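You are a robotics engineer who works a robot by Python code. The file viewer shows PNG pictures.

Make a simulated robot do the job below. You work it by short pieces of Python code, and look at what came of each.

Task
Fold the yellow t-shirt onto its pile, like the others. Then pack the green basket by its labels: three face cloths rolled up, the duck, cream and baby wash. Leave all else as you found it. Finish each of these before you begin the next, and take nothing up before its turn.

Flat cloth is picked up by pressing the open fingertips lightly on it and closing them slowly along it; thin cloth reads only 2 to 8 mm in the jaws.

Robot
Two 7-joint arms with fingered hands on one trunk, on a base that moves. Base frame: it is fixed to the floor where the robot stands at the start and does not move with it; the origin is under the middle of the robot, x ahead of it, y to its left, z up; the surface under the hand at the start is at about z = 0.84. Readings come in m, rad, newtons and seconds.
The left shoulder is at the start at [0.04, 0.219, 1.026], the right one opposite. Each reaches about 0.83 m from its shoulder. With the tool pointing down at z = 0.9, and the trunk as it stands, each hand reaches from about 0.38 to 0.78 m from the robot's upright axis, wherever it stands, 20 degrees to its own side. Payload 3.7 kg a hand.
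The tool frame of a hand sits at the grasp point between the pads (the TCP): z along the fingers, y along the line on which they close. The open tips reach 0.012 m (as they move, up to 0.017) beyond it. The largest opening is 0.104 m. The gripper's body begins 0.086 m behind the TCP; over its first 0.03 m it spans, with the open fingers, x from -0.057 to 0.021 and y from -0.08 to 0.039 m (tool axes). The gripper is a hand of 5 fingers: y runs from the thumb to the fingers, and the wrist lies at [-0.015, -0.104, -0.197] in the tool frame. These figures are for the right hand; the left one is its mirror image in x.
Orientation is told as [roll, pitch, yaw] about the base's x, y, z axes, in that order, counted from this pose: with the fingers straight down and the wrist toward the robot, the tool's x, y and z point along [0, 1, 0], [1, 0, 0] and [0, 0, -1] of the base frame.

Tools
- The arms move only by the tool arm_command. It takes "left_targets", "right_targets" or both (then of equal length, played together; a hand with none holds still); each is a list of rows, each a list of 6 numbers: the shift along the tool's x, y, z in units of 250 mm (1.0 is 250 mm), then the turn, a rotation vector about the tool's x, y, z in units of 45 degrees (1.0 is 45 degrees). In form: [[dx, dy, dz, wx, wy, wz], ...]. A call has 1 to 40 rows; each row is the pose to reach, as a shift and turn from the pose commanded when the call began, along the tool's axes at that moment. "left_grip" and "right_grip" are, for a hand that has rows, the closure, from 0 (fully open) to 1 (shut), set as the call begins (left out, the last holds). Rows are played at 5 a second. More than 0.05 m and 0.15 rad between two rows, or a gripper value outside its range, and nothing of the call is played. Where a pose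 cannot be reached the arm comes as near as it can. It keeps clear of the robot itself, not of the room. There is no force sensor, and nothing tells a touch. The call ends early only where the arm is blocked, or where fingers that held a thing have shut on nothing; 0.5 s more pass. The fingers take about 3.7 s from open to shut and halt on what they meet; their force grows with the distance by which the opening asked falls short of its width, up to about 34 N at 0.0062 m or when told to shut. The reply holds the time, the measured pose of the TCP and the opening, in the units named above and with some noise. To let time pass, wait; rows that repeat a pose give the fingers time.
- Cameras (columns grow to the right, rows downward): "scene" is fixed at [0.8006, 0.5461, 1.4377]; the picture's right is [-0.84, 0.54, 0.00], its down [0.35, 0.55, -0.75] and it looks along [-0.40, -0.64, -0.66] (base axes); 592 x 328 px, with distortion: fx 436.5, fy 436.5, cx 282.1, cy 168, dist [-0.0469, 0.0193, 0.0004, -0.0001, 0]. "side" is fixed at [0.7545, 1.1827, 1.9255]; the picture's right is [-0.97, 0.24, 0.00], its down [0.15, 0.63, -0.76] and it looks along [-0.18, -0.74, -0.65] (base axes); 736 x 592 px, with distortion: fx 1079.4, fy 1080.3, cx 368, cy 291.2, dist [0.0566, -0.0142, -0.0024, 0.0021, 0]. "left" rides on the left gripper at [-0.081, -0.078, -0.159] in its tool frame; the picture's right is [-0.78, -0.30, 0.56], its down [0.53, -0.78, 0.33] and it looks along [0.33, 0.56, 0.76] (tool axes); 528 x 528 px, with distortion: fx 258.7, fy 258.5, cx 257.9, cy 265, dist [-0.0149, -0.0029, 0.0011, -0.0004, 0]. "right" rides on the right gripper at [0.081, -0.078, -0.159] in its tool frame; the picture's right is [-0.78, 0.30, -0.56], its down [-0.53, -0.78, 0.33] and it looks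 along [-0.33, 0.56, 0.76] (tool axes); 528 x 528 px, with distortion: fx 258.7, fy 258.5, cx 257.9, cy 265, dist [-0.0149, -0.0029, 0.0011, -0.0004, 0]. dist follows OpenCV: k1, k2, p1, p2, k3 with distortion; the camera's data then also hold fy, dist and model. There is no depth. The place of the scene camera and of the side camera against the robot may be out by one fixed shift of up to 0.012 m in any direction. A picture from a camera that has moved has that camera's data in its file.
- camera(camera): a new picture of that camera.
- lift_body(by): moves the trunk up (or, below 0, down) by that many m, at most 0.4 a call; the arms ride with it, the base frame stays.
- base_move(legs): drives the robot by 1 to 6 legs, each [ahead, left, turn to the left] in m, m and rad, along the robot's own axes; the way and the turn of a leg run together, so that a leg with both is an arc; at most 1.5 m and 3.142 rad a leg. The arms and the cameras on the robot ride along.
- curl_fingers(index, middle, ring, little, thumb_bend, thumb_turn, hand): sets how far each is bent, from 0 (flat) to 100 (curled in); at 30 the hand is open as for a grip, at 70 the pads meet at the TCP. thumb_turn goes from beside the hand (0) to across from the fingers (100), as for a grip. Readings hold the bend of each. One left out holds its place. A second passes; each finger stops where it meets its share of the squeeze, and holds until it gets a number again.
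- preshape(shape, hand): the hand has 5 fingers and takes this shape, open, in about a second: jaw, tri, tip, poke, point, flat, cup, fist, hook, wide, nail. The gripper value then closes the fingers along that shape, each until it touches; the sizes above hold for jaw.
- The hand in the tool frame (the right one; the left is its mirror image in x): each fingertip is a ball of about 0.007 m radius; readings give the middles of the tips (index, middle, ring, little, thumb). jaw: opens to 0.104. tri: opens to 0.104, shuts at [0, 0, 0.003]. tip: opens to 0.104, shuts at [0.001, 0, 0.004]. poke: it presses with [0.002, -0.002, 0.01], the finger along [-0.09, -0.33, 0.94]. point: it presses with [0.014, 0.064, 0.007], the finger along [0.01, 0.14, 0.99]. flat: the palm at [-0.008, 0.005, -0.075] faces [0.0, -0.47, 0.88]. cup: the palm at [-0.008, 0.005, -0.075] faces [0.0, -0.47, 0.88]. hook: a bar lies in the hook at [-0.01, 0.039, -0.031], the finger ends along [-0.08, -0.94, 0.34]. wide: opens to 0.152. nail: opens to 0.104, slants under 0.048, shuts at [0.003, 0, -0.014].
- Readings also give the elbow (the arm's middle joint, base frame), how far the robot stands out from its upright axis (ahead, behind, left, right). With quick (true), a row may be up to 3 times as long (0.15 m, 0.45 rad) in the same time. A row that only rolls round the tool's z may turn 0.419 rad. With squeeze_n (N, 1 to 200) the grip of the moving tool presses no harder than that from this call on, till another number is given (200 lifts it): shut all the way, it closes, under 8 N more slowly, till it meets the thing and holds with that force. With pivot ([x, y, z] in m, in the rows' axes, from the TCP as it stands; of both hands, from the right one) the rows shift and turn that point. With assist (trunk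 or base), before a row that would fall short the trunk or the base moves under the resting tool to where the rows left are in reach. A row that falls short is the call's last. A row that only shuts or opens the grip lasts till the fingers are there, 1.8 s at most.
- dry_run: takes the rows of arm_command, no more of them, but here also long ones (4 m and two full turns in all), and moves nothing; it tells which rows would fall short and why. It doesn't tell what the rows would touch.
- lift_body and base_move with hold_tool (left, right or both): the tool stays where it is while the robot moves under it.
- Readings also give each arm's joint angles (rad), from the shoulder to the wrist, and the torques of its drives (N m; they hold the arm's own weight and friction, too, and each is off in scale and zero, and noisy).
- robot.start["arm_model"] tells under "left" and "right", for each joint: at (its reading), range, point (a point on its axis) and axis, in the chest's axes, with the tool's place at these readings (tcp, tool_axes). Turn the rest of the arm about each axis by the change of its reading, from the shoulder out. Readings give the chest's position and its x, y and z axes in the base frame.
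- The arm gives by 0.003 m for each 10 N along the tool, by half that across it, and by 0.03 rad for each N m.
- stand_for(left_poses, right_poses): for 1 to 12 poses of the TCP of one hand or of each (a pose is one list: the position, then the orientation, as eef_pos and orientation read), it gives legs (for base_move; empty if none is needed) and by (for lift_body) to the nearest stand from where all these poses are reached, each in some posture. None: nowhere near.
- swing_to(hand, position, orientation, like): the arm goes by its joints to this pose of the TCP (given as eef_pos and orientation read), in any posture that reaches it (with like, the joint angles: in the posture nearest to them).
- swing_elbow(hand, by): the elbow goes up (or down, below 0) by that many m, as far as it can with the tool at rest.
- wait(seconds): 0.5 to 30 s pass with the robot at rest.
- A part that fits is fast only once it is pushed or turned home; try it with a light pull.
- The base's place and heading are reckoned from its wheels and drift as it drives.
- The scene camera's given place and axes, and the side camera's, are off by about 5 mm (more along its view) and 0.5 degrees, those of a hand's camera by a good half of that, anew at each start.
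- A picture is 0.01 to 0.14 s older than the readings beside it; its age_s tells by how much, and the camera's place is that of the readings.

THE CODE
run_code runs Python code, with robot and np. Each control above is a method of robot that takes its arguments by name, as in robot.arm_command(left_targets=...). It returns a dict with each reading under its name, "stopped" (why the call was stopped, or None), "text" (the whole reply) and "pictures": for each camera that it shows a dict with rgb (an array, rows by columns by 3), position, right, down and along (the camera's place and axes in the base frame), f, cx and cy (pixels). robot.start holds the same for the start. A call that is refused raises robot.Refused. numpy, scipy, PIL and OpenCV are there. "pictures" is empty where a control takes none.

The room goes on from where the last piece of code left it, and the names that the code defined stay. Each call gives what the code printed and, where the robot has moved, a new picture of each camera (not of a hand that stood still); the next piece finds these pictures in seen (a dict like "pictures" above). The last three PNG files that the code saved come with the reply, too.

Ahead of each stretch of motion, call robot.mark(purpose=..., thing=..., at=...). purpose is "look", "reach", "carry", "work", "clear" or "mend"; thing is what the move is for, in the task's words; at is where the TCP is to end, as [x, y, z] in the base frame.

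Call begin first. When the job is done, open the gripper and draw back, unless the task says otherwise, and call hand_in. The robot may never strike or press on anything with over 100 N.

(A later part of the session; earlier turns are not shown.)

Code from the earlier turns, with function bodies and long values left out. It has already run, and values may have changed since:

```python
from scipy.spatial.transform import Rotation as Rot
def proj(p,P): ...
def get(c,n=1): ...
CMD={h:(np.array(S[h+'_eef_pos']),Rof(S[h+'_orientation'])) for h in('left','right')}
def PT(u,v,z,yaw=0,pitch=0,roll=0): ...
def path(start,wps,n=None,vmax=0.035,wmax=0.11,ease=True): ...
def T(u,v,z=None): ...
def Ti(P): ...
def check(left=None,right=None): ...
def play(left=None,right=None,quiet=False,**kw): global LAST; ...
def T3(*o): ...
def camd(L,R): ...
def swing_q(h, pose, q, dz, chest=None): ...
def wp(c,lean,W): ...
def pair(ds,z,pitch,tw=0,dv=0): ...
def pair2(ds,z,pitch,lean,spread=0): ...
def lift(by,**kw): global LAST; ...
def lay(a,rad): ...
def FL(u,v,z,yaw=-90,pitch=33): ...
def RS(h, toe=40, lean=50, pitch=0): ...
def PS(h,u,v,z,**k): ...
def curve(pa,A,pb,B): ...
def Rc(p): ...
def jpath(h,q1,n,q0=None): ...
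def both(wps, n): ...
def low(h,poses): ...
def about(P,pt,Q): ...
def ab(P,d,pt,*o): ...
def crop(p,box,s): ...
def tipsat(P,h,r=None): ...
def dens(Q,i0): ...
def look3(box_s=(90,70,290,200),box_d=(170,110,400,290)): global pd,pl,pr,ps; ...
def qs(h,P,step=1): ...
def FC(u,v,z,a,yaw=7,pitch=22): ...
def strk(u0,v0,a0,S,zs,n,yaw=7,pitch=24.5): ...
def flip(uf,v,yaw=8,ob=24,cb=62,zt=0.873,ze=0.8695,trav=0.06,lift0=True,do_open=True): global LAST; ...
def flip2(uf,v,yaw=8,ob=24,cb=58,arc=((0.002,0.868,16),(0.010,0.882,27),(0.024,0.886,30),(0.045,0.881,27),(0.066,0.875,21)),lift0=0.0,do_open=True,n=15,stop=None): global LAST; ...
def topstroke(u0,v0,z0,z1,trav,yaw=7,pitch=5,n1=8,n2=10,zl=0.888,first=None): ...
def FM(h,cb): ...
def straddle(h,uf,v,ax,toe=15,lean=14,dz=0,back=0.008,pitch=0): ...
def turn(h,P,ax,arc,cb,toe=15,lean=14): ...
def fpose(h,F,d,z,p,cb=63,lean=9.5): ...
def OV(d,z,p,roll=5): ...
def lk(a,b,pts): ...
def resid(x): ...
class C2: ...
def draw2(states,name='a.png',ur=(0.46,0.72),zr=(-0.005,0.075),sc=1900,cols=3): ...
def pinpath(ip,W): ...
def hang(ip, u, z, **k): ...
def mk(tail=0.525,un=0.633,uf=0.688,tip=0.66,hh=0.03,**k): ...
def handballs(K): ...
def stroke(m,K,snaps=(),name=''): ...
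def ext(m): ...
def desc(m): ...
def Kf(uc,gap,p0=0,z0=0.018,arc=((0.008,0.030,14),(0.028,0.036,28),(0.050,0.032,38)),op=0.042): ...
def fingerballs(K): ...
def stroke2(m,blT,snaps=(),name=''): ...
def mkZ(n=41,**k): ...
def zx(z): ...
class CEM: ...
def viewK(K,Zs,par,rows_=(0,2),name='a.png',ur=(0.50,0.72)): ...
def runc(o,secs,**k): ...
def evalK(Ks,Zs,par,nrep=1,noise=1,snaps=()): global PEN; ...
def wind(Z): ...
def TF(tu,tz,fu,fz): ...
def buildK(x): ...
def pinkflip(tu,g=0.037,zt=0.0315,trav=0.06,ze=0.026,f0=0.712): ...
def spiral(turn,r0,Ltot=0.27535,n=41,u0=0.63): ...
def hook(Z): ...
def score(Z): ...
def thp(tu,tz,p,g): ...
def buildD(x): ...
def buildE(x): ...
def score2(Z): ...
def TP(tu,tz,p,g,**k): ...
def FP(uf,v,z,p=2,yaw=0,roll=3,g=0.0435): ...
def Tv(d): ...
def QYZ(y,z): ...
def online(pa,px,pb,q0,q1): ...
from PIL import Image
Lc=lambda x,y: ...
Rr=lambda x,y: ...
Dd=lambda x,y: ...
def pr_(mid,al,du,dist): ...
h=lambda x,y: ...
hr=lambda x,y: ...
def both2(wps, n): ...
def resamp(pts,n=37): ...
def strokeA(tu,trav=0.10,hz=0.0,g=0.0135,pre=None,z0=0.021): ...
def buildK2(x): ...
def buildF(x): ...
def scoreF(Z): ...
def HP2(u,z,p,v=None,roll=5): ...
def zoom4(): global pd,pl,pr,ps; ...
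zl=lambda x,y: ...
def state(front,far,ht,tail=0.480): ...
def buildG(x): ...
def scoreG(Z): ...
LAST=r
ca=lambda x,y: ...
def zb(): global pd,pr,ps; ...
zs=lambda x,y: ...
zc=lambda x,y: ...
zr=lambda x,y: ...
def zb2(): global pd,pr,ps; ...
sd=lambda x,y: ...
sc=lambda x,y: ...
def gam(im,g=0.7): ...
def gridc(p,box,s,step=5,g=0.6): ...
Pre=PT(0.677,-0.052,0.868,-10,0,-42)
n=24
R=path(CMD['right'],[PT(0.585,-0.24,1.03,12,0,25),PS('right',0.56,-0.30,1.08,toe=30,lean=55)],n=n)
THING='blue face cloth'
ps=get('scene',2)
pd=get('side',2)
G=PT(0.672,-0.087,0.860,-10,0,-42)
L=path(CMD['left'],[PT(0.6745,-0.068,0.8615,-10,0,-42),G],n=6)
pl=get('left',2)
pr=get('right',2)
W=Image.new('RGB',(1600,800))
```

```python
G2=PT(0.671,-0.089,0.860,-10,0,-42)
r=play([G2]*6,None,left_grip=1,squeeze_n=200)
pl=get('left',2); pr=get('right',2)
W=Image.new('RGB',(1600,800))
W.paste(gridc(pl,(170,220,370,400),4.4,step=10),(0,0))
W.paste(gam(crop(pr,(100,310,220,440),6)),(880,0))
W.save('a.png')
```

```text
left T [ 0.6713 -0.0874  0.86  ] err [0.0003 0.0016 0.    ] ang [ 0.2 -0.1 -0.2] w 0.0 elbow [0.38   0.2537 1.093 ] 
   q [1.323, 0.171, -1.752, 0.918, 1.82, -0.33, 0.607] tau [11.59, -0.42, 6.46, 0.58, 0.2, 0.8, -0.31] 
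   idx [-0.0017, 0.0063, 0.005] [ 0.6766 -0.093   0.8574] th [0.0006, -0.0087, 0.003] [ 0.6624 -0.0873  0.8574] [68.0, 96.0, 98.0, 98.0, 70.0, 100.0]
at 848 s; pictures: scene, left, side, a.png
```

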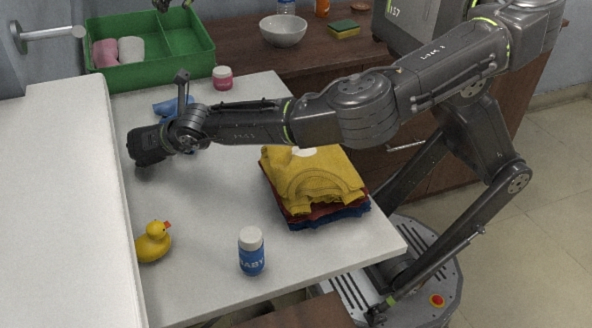

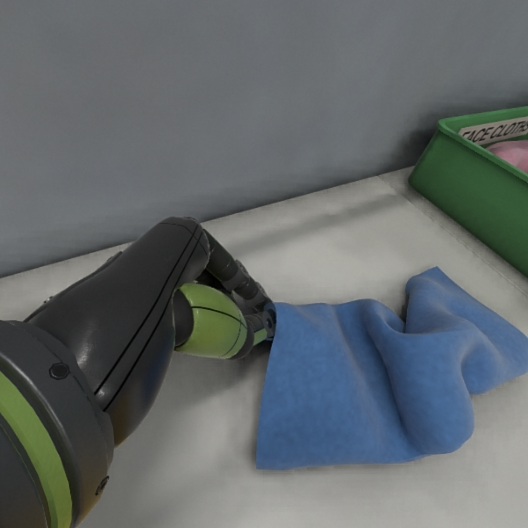

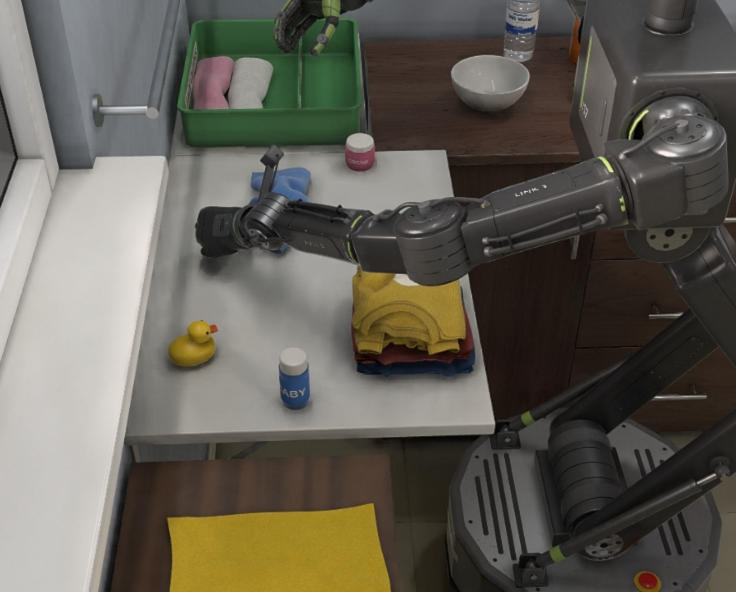

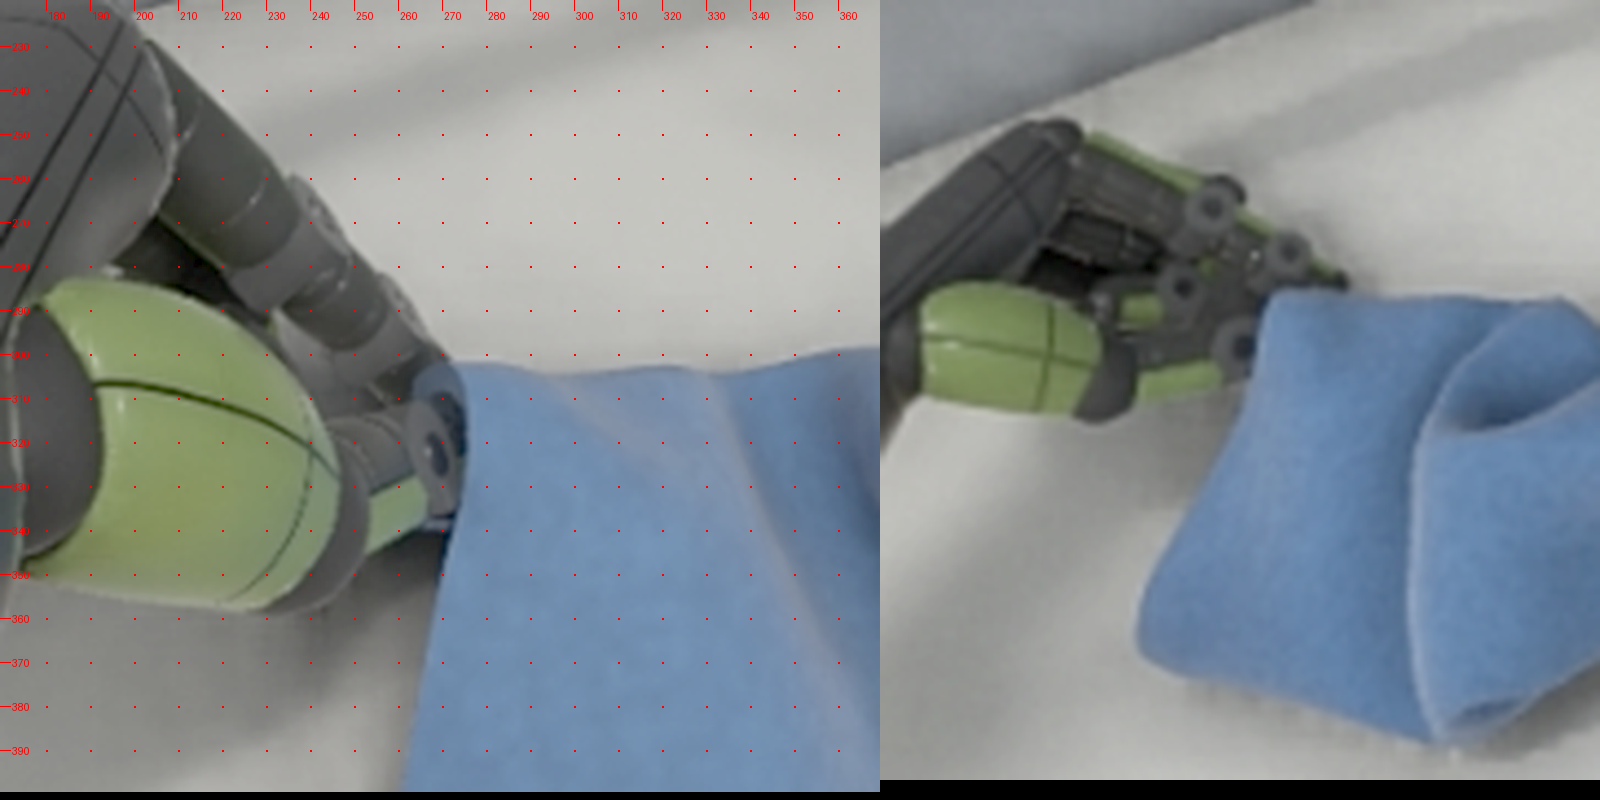

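```python
Lg=PT(0.585,-0.05,1.275,-58,0,46)
L=path(CMD['left'],[PT(0.66,-0.10,0.92,-12,0,-31),PT(0.63,-0.095,1.05,-25,0,0),PT(0.60,-0.07,1.18,-44,0,28),Lg],n=24)
print(max(Rot.from_matrix(a[1].T@b[1]).magnitude() for a,b in zip(L,L[1:])),camd(L,[CMD['right']]*len(L)).min())
robot.mark(purpose='mend',thing=THING,at=list(map(float,Lg[0])))
if check(L):
    r=play(L,None,squeeze_n=200)
    LAST=robot.preshape(shape='tip',hand='right')
    look3((110,0,310,150),(200,0,400,240))
```

```text
0.08817438338642608 0.2
left elbow lowest [0.3869 0.2472 1.1207] last [0.2868 0.2311 1.4111] v range 0.1955 0.2472 wrist last [ 0.4183 -0.031   1.4228] maxerr 0.0000 q [ 2.43  0.11 -1.89  1.42  1.57 -1.02  0.12]
every row is in reach
left T [ 0.5852 -0.0485  1.2749] err [ 0.0002  0.0015 -0.0001] ang [-0.   0.1  0.4] w 0.0 elbow [0.2829 0.2336 1.4129] 
   q [2.443, 0.106, -1.906, 1.415, 1.581, -1.016, 0.127] tau [7.64, 5.09, 5.12, -5.17, -1.01, 0.43, -0.26] 
   idx [-0.0017, 0.0063, 0.005] [ 0.5906 -0.0525  1.2702] th [-0.0006, -0.0072, 0.0029] [ 0.5827 -0.0415  1.2725] [67.0, 100.0, 100.0, 100.0, 70.0, 100.0]
at 858 s; pictures: scene, right, left, side, h.png, s.png
```

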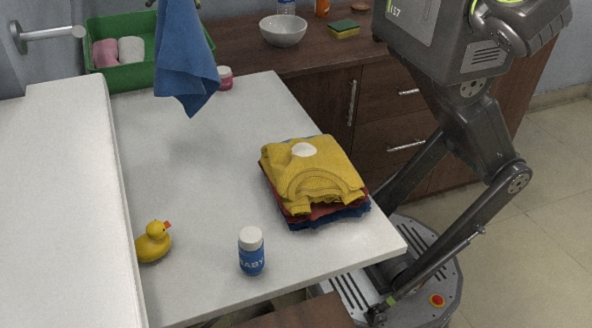

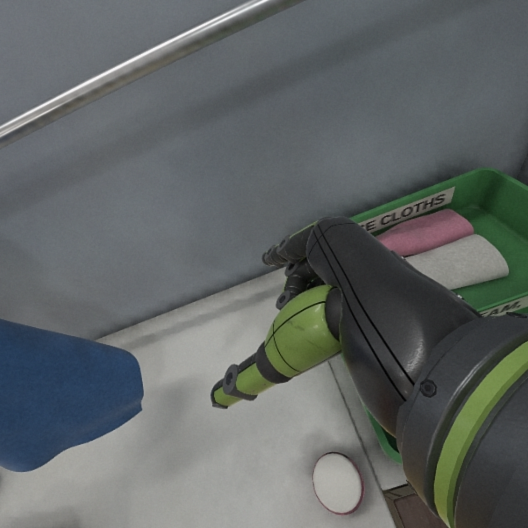

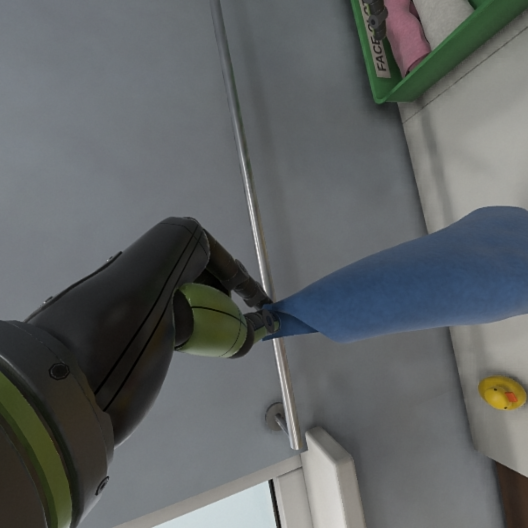

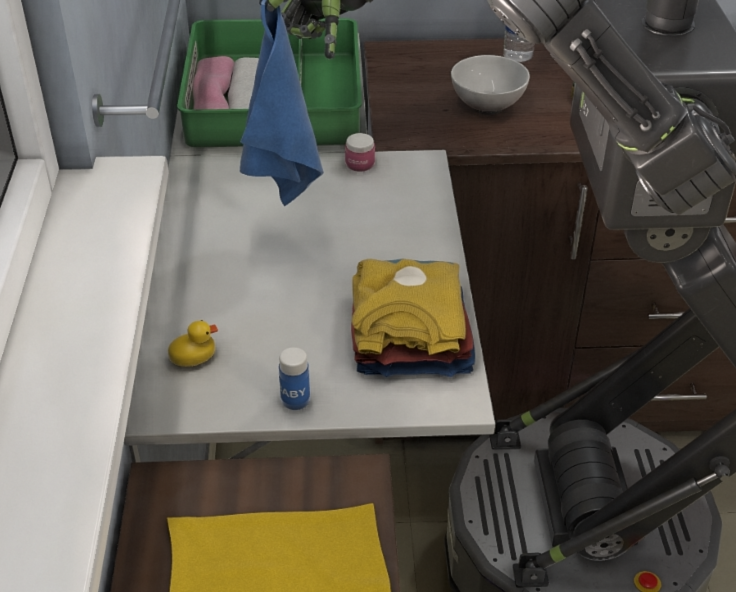

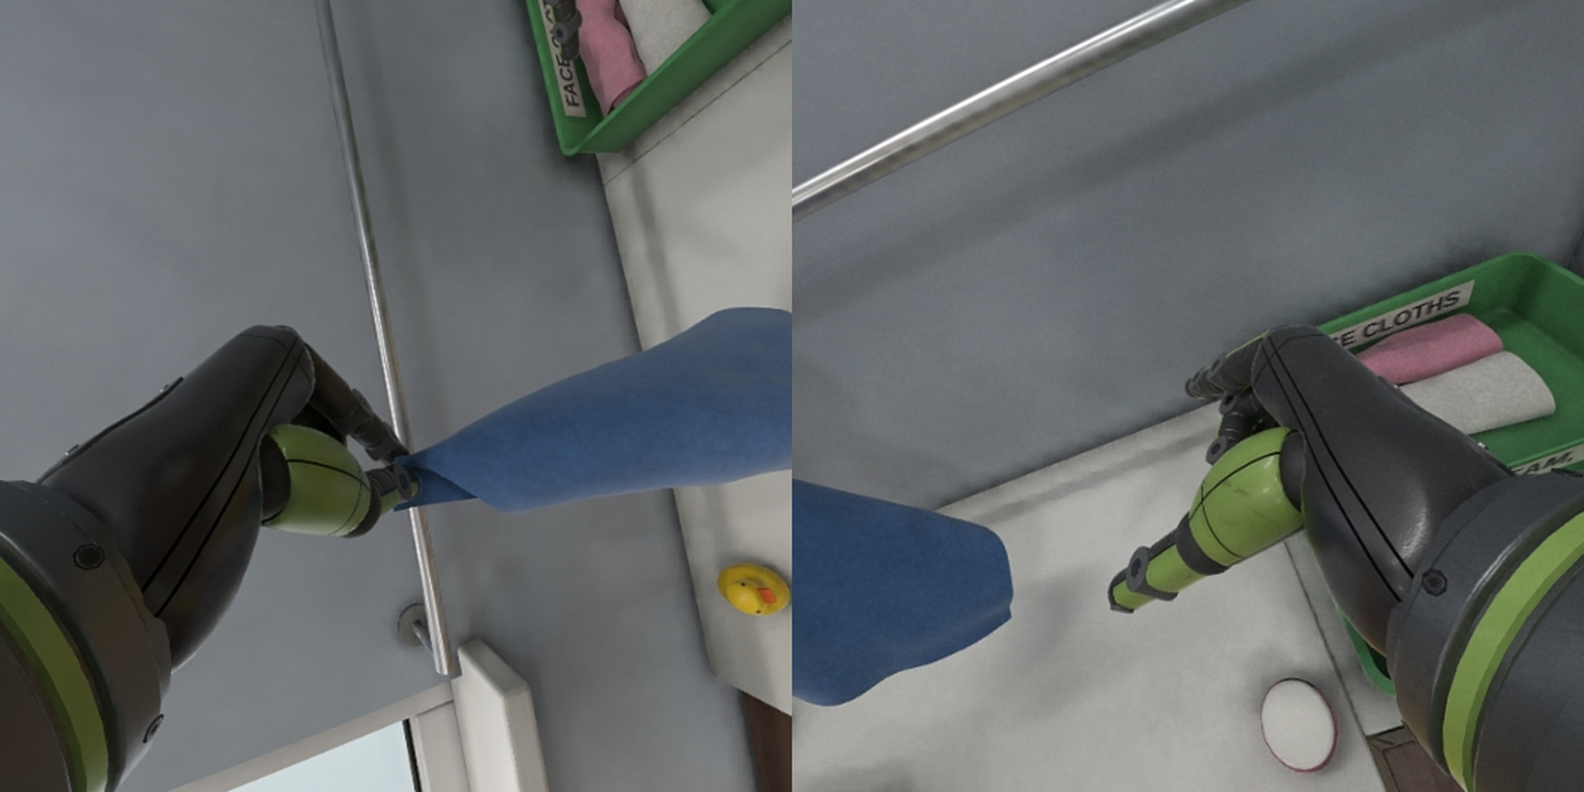

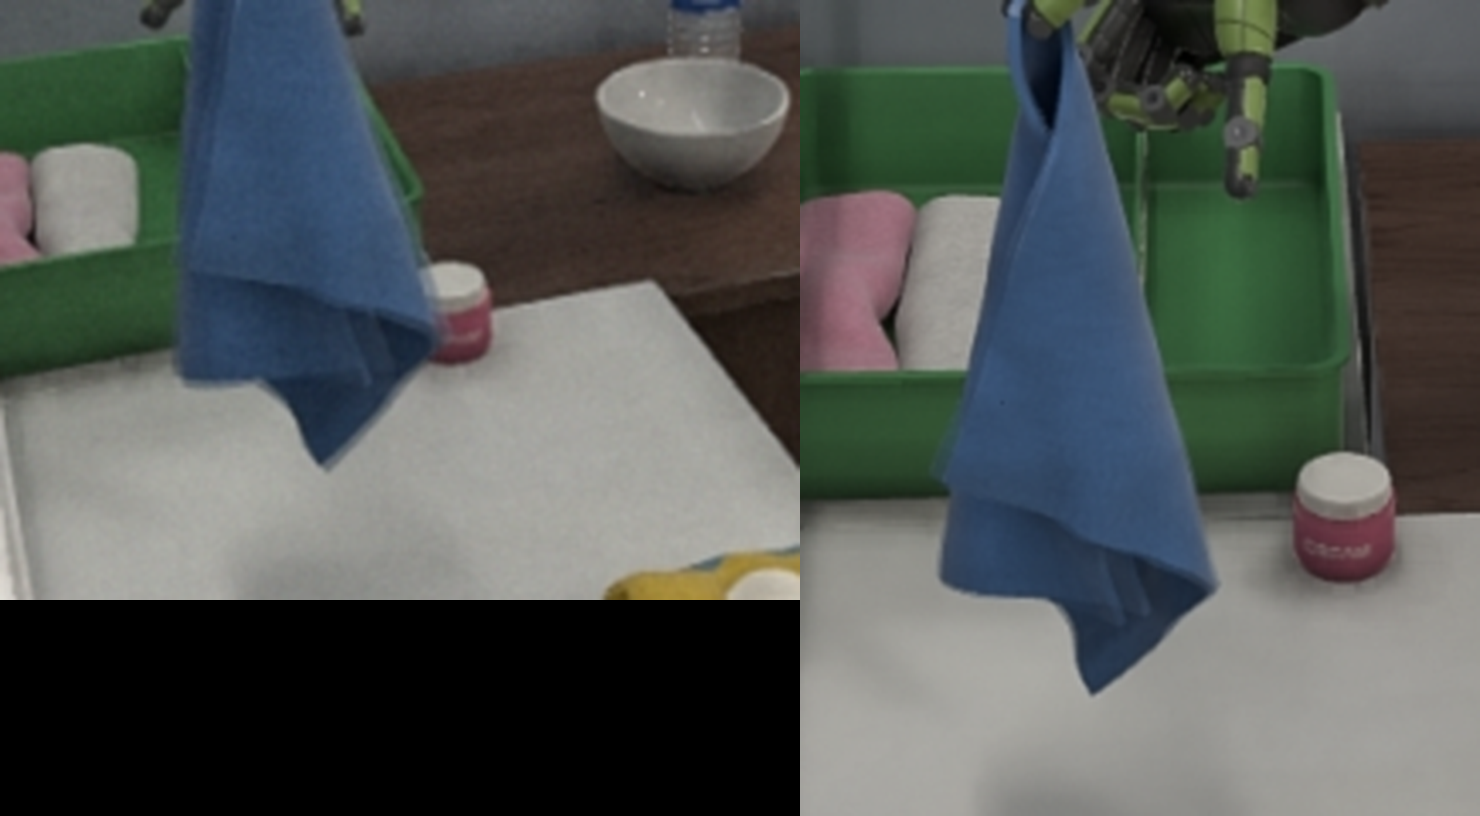

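```python
out=[(get('scene',1),get('side',1)) for k in range(3)]
W=Image.new('RGB',(1620,1400))
for i,(a,b) in enumerate(out):
    W.paste(gridc(a,(140,10,230,125),6,step=10),(540*i,0)); W.paste(gridc(b,(230,95,330,215),5.4,step=10),(540*i,700))
W.save('a.png')
ps,pd=out[-1]
```

```text
at 860 s; pictures: a.png
```

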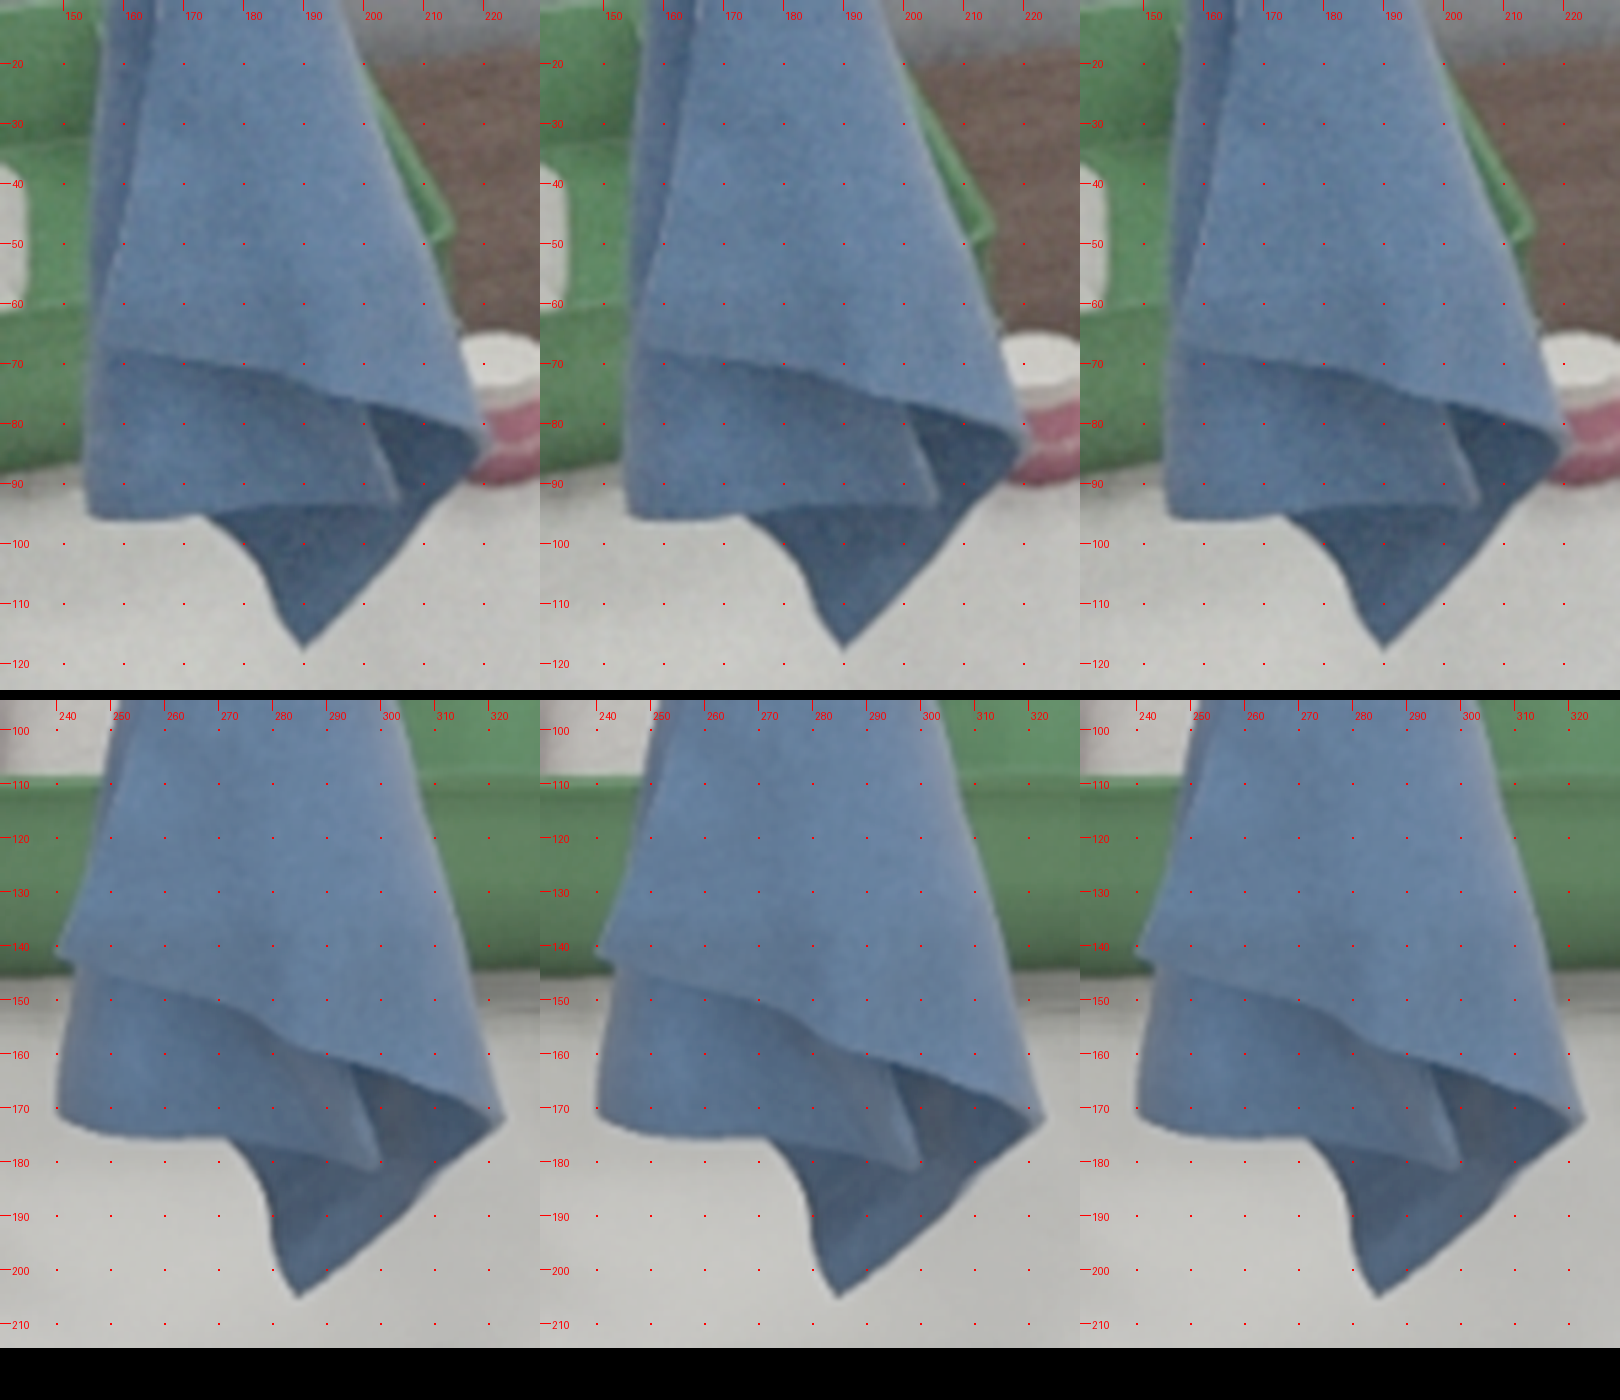

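```python
pl=get('left',2); pr=get('right',2)
print('K1',T3((ps,156,67),(pd,239.7,141.5)))
print('K2',T3((ps,205.5,93.5),(pd,300,181.5)))
print('K3',T3((ps,190,117.5),(pd,285,205)))
print('fold near',T3((ps,221,83),(pd,323,172)))
print('fold far',T3((ps,154,95),(pd,240,171)))
print('mid lower',T3((ps,186,72),(pd,274,152)))
for n_,P in dict(K1=T3((ps,156,67),(pd,239.7,141.5))[0],K2=T3((ps,205.5,93.5),(pd,300,181.5))[0],K3=T3((ps,190,117.5),(pd,285,205))[0],fn=T3((ps,221,83),(pd,323,172))[0],ff=T3((ps,154,95),(pd,240,171))[0]).items():
    print(n_,proj(pr,T(*P)),proj(pl,T(*P)),np.linalg.norm(P-Ti(CMD['left'][0])).round(3))
W=Image.new('RGB',(1600,900))
W.paste(gridc(pr,(0,300,180,490),4.4,step=20),(0,0)); W.paste(gridc(pl,(230,250,400,380),4.7,step=20),(800,0))
W.save('a.png')
```

```text
K1 (array([ 0.6399, -0.0051,  1.0797]), [0.0007, 0.0007])
K2 (array([ 0.5578, -0.019 ,  1.0004]), [0.0006, 0.0006])
K3 (array([ 0.5857, -0.084 ,  0.9105]), [0.0001, 0.0001])
fold near (array([ 0.5235, -0.0304,  1.0093]), [0.0011, 0.0011])
fold far (array([ 0.6496, -0.0611,  0.9927]), [0.0006, 0.0006])
mid lower (array([5.9160e-01, 1.0000e-03, 1.0644e+00]), [0.0011, 0.0011])
K1 [[ -7.48222376 341.13270586]] [[414.93334546 311.99986975]] 0.208
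K2 [[ 40.11061308 434.93830334]] [[546.43167699 285.7975766 ]] 0.278
K3 [[146.20763772 409.39769964]] [[547.23968469 218.50161645]] 0.366
fn [[ 28.73314057 469.8943809 ]] [[589.84950179 272.91421766]] 0.273
ff [[ 97.31061496 348.55712023]] [[450.30422992 254.80902997]] 0.29
at 860 s; pictures: a.png
```

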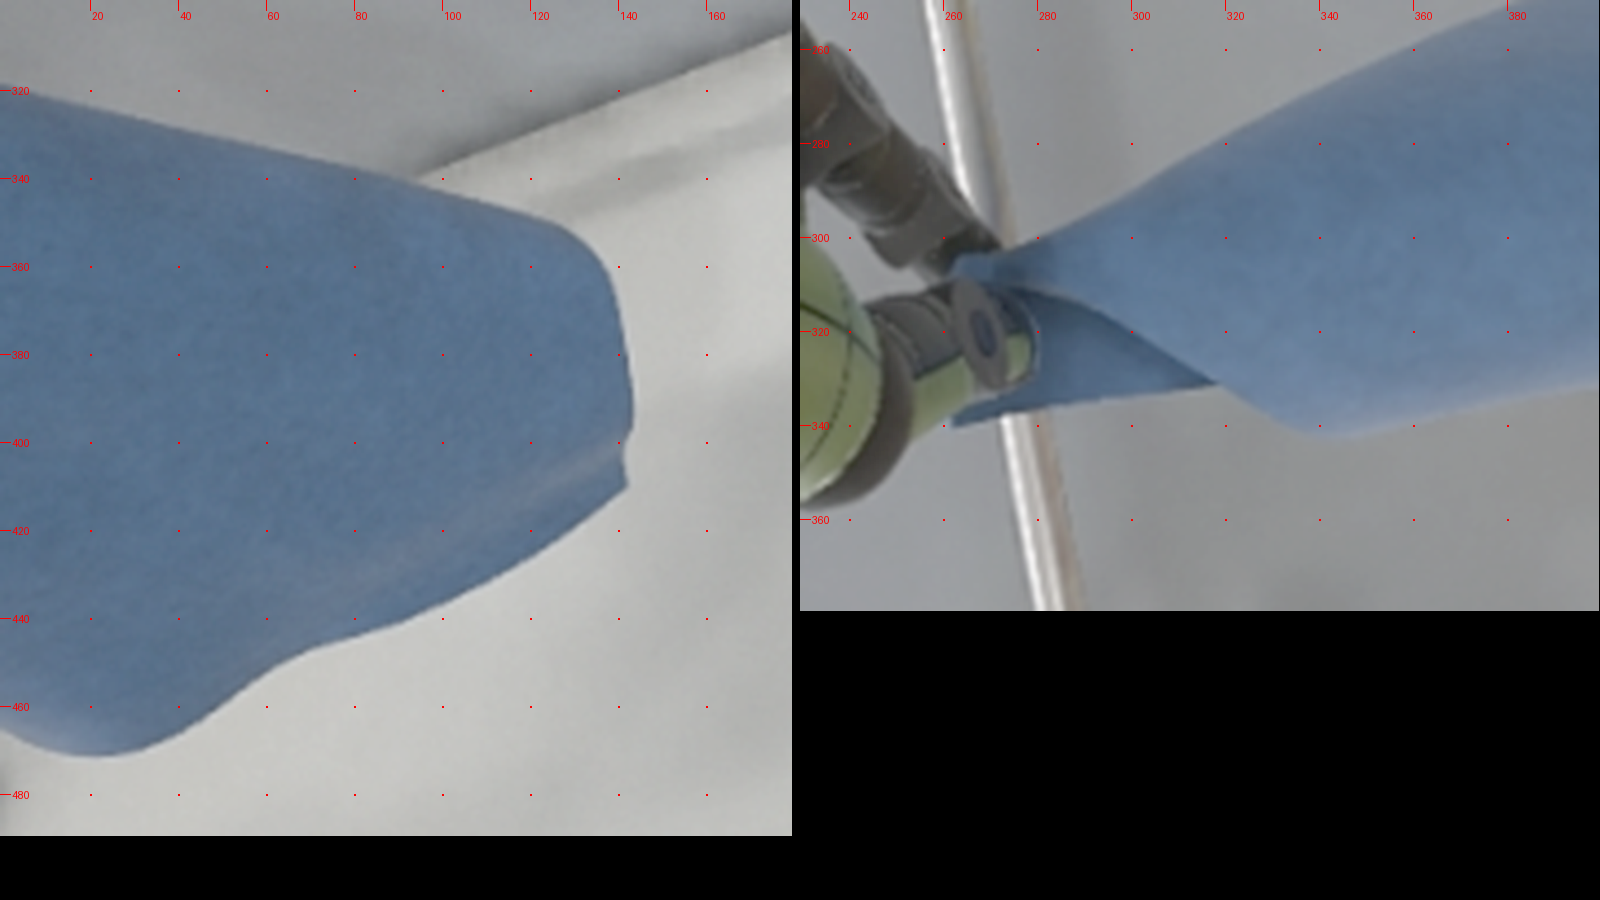

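```python
Lg=PT(0.54,-0.05,1.28,-146,0,46)
n=20
L=path(CMD['left'],[PT(0.56,-0.05,1.277,-102,0,46),Lg],n=n)
R=path(CMD['right'],[PS('right',0.577,-0.175,1.105,toe=12,lean=76)],n=n)
ok=check(L,R); print(camd(L,R)); qs('left',L,4); qs('right',R,4)
G=PS('right',0.583,-0.093,1.095,toe=12,lean=78); print(check(None,R+[G]))
if ok:
    robot.mark(purpose='mend',thing=THING,at=list(map(float,G[0])))
    r=play(L,R,right_grip=0.7,squeeze_n=200)
```

```text
left elbow lowest [0.3649 0.2878 1.2807] last [0.3649 0.2878 1.2807] v range 0.2413 0.3309 wrist last [0.5532 0.1173 1.4277] maxerr 0.0000 q [ 1.9   0.29 -1.24  1.03  2.41 -1.44 -1.85]
right elbow lowest [ 0.195  -0.5112  1.108 ] last [ 0.195  -0.5112  1.108 ] v range -0.5361 -0.5112 wrist last [ 0.4342 -0.3439  1.1382] maxerr 0.0000 q [ 1.    1.19 -0.98  1.93  1.46 -0.31  1.35]
every row is in reach
[0.29 0.3  0.31 0.32 0.33 0.34 0.36 0.37 0.38 0.39 0.4  0.41 0.42 0.42
 0.43 0.43 0.44 0.44 0.44 0.44]
[ 2.43  0.15 -1.89  1.44  1.59 -0.98  0.07] [0.29 0.24 1.41] 0.0
[ 2.36  0.29 -1.8   1.53  1.66 -0.86 -0.22] [0.3  0.29 1.39] 0.0
[ 2.21  0.41 -1.63  1.52  1.89 -0.83 -0.74] [0.32 0.32 1.35] 0.0
[ 2.03  0.43 -1.42  1.4   2.16 -1.   -1.28] [0.34 0.33 1.31] 0.0
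[ 1.93  0.37 -1.29  1.2   2.34 -1.25 -1.66] [0.36 0.31 1.29] 0.0
[ 1.02  1.44 -0.95  2.04  1.14 -0.62  1.64] [ 0.13 -0.54  1.15] 0.0
[ 1.01  1.41 -0.95  2.03  1.18 -0.56  1.62] [ 0.14 -0.53  1.15] 0.0
[ 1.01  1.35 -0.96  2.01  1.23 -0.48  1.58] [ 0.15 -0.53  1.14] 0.0
[ 1.    1.29 -0.97  1.99  1.3  -0.41  1.51] [ 0.17 -0.52  1.13] 0.0
[ 1.    1.23 -0.98  1.96  1.39 -0.35  1.42] [ 0.19 -0.52  1.11] 0.0
right elbow lowest [ 0.2414 -0.4691  1.0569] last [ 0.2414 -0.4691  1.0569] v range -0.5361 -0.4691 wrist last [ 0.44   -0.2629  1.1214] maxerr 0.0000 q [ 0.9   0.94 -0.89  1.98  0.86 -0.44  1.83]
every row is in reach
True
left T [ 0.5398 -0.0487  1.2798] err [-0.0002  0.0013 -0.0002] ang [-0.2  0.1  0.2] w 0.0 elbow [0.3641 0.2935 1.2799] 
   q [1.902, 0.297, -1.234, 1.051, 2.409, -1.431, -1.836] tau [10.3, 1.09, 6.82, -0.72, 1.06, 0.51, -0.27] 
   idx [-0.0017, 0.0063, 0.005] [ 0.5359 -0.0543  1.2751] th [-0.0038, -0.0029, 0.0019] [ 0.5414 -0.0461  1.2757] [67.0, 100.0, 100.0, 100.0, 73.0, 100.0]
right T [ 0.5778 -0.1741  1.1047] err [ 0.0008  0.0009 -0.0003] ang [-0.   0.1 -0.2] w 0.0303 elbow [ 0.1923 -0.5089  1.1131] 
   q [1.009, 1.199, -1.002, 1.944, 1.457, -0.302, 1.363] tau [10.18, 5.54, 6.36, 1.17, -0.07, 1.25, 0.09] 
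   idx [-0.0005, 0.022, 0.0035] [ 0.6    -0.1756  1.1033] th [-0.0005, -0.0229, 0.0037] [ 0.5562 -0.1659  1.1034] [58.0, 93.0, 95.0, 96.0, 58.0, 100.0]
at 864 s; pictures: scene, right, left, side
```

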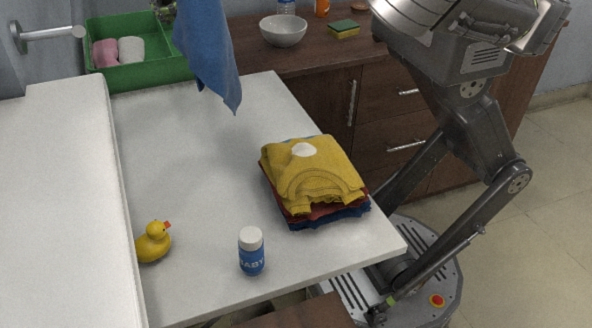

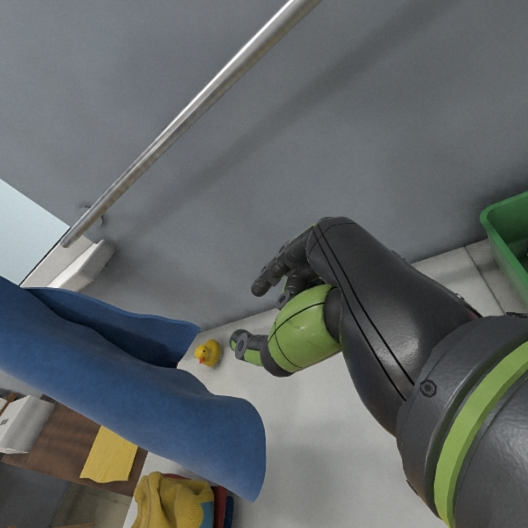

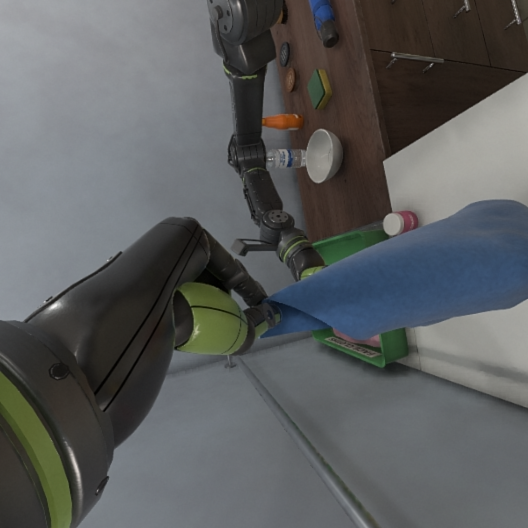

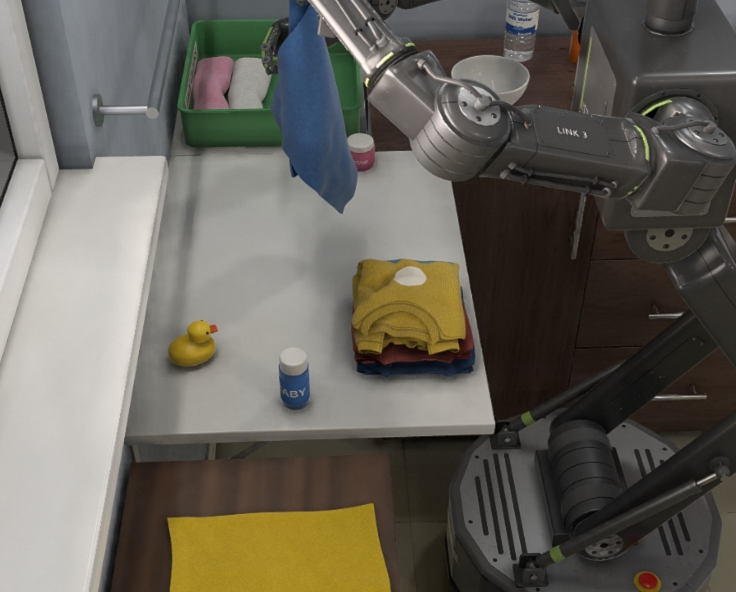

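```python
pr=get('right',1); pd=get('side',1); ps=get('scene',1); pl=get('left',1)
W=Image.new('RGB',(1600,1300))
W.paste(gridc(pr,(120,270,290,400),5,step=10),(0,0)); W.paste(gridc(pd,(255,10,330,130),6,step=10),(870,0))
W.paste(gridc(ps,(150,0,230,90),6.5,step=10),(0,680)); W.paste(gridc(pl,(230,270,340,360),6,step=10),(600,740))
W.save('a.png')
Kp=np.array([0.54,-0.0487,1.28])+Rot.from_euler('z',-88,degrees=True).apply([0.055,0.0434,-0.195])
print(Kp,proj(pr,T(*Kp)),proj(pd,T(*Kp)),proj(ps,T(*Kp)))
```

```text
[ 0.58529303 -0.10215186  1.085     ] [[209.37043477 332.2767145 ]] [[279.68941595 102.60788689]] [[176.56625146  36.1755541 ]]
at 867 s; pictures: a.png
```

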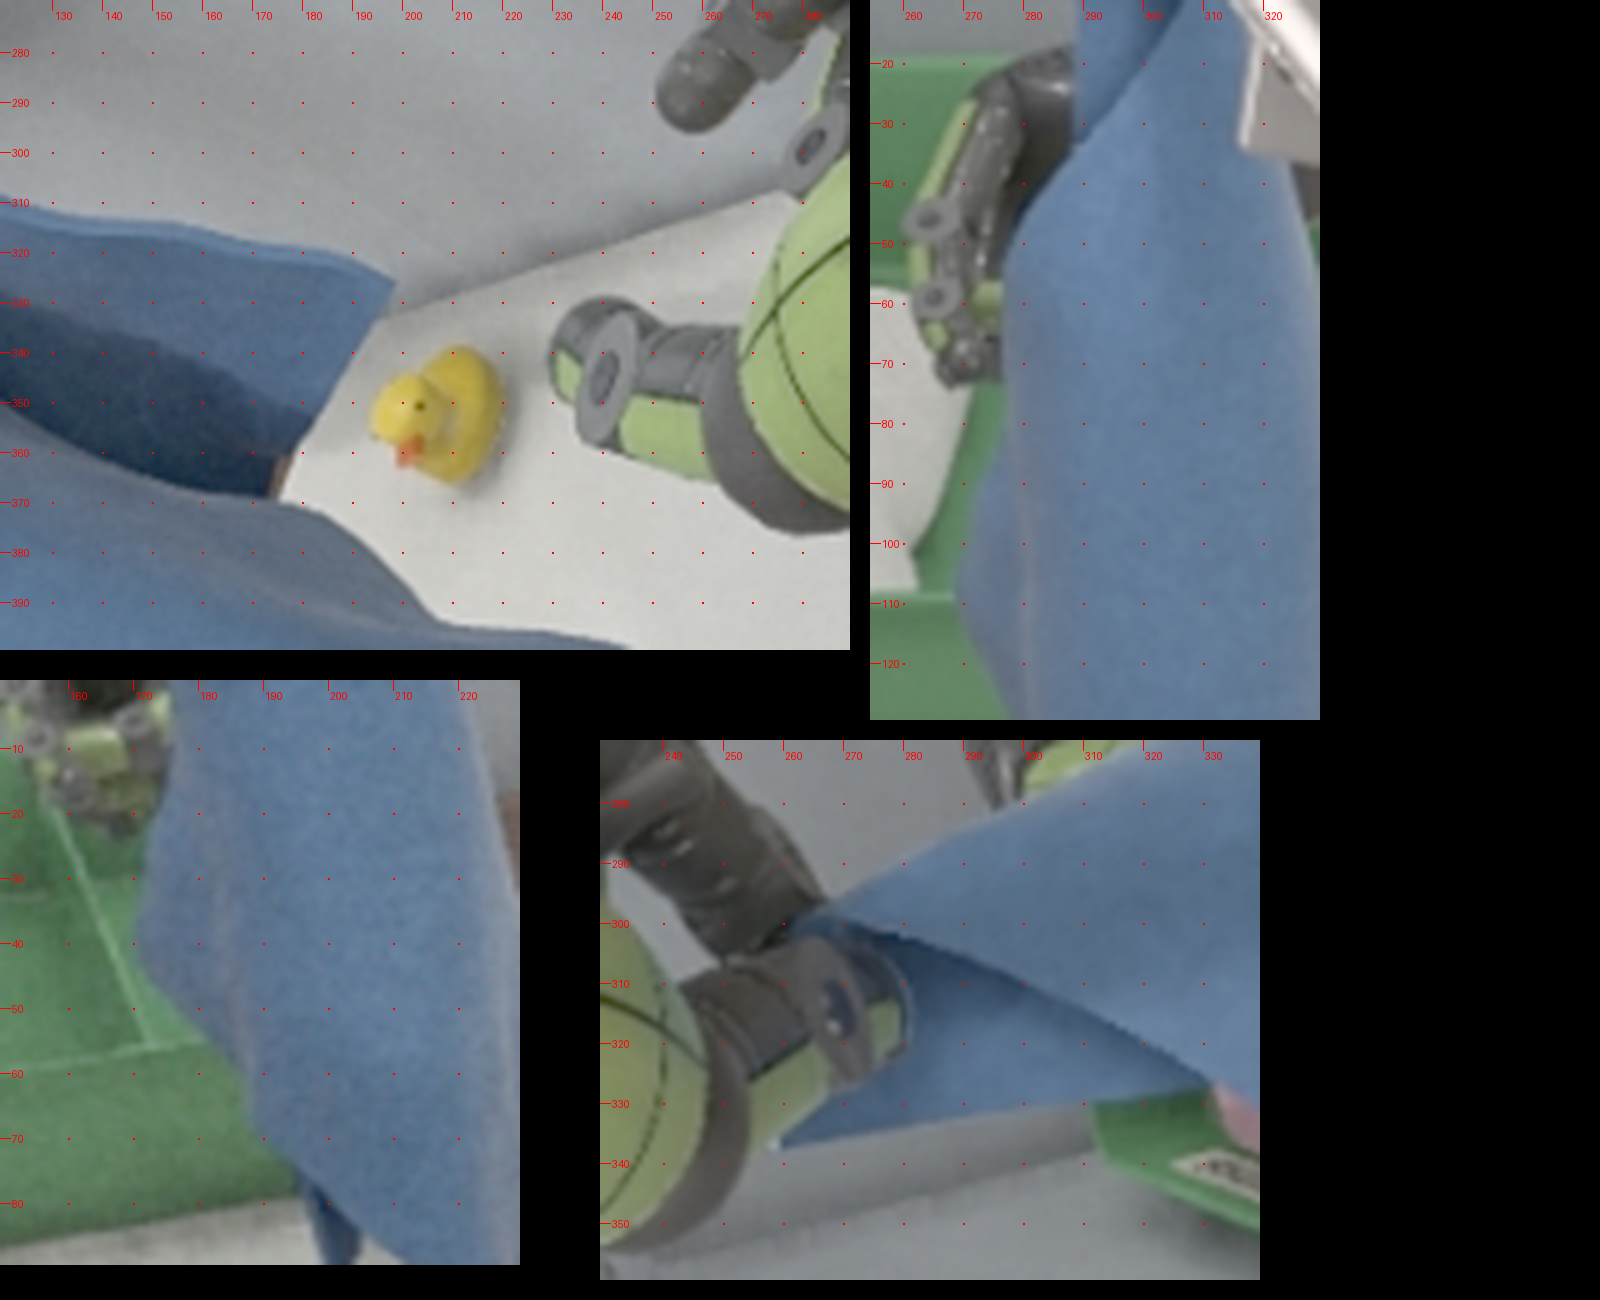

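```python
K1,e=T3((pr,198.5,326),(pd,268.5,109),(ps,170,43)); print(K1,e)
B=online(pd,(277,127),pr,(194,333),(175,370)); B2=online(ps,(186,58),pr,(194,333),(175,370)); print(B,B2)
U=online(pd,(276,82),pr,(186,321),(130,312)); print(U)
d1=(B-K1)/np.linalg.norm(B-K1); d2=(U-K1)/np.linalg.norm(U-K1); print(d1,d2)
Gp=K1+0.017*d1+0.018*d2; print(Gp)
if max(e)<0.006 and d1[1]>0.6 and d2[2]>0.6 and np.linalg.norm(Gp-[0.59,-0.08,1.09])<0.03:
    G=PS('right',*Gp,toe=8,lean=78)
    R=path(CMD['right'],[PS('right',*(Gp+[0,-0.045,0.005]),toe=9,lean=77),G],n=7)
    r=play(None,R,right_grip=0.72,squeeze_n=200)
    pr=get('right',1); pd=get('side',1); pl=get('left',1)
    print(r['left_fingertips'],r['left_bend'])
    W=Image.new('RGB',(1600,800))
    W.paste(gridc(pr,(150,250,320,400),5,step=10),(0,0)); W.paste(gridc(pd,(245,40,320,140),7,step=10),(870,0)); W.save('a.png')
```

```text
[ 0.6004 -0.0802  1.0849] [0.0023, 0.0023, 0.0018]
[ 0.5887 -0.054   1.0727] [ 0.5817 -0.0426  1.0676]
[ 0.586  -0.0534  1.1472]
[-0.37524486  0.84029191 -0.39128097] [-0.20769708  0.38654735  0.89857836]
[ 0.59028229 -0.05895719  1.09442263]
right T [ 0.5906 -0.0572  1.0946] err [0.0003 0.0017 0.0002] ang [ 0.2  0.2 -0. ] w 0.03 elbow [ 0.2646 -0.4459  1.054 ] 
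   q [0.951, 0.845, -0.932, 1.911, 0.96, -0.443, 1.714] tau [11.59, 4.0, 6.16, 2.29, -0.19, 1.21, 0.02] 
   idx [-0.0005, 0.022, 0.0035] [ 0.6128 -0.057   1.0933] th [0.0002, -0.0216, 0.003] [ 0.5696 -0.0513  1.0943] [58.0, 93.0, 95.0, 96.0, 59.0, 100.0]
[[-0.0009, 0.0075, 0.0051], [0.0085, -0.0017, -0.059], [0.0254, -0.0036, -0.0648], [0.0378, -0.0051, -0.0702], [-0.0041, -0.002, 0.0023]] [67.0, 100.0, 100.0, 100.0, 73.0, 100.0]
at 870 s; pictures: scene, right, side, a.png
```

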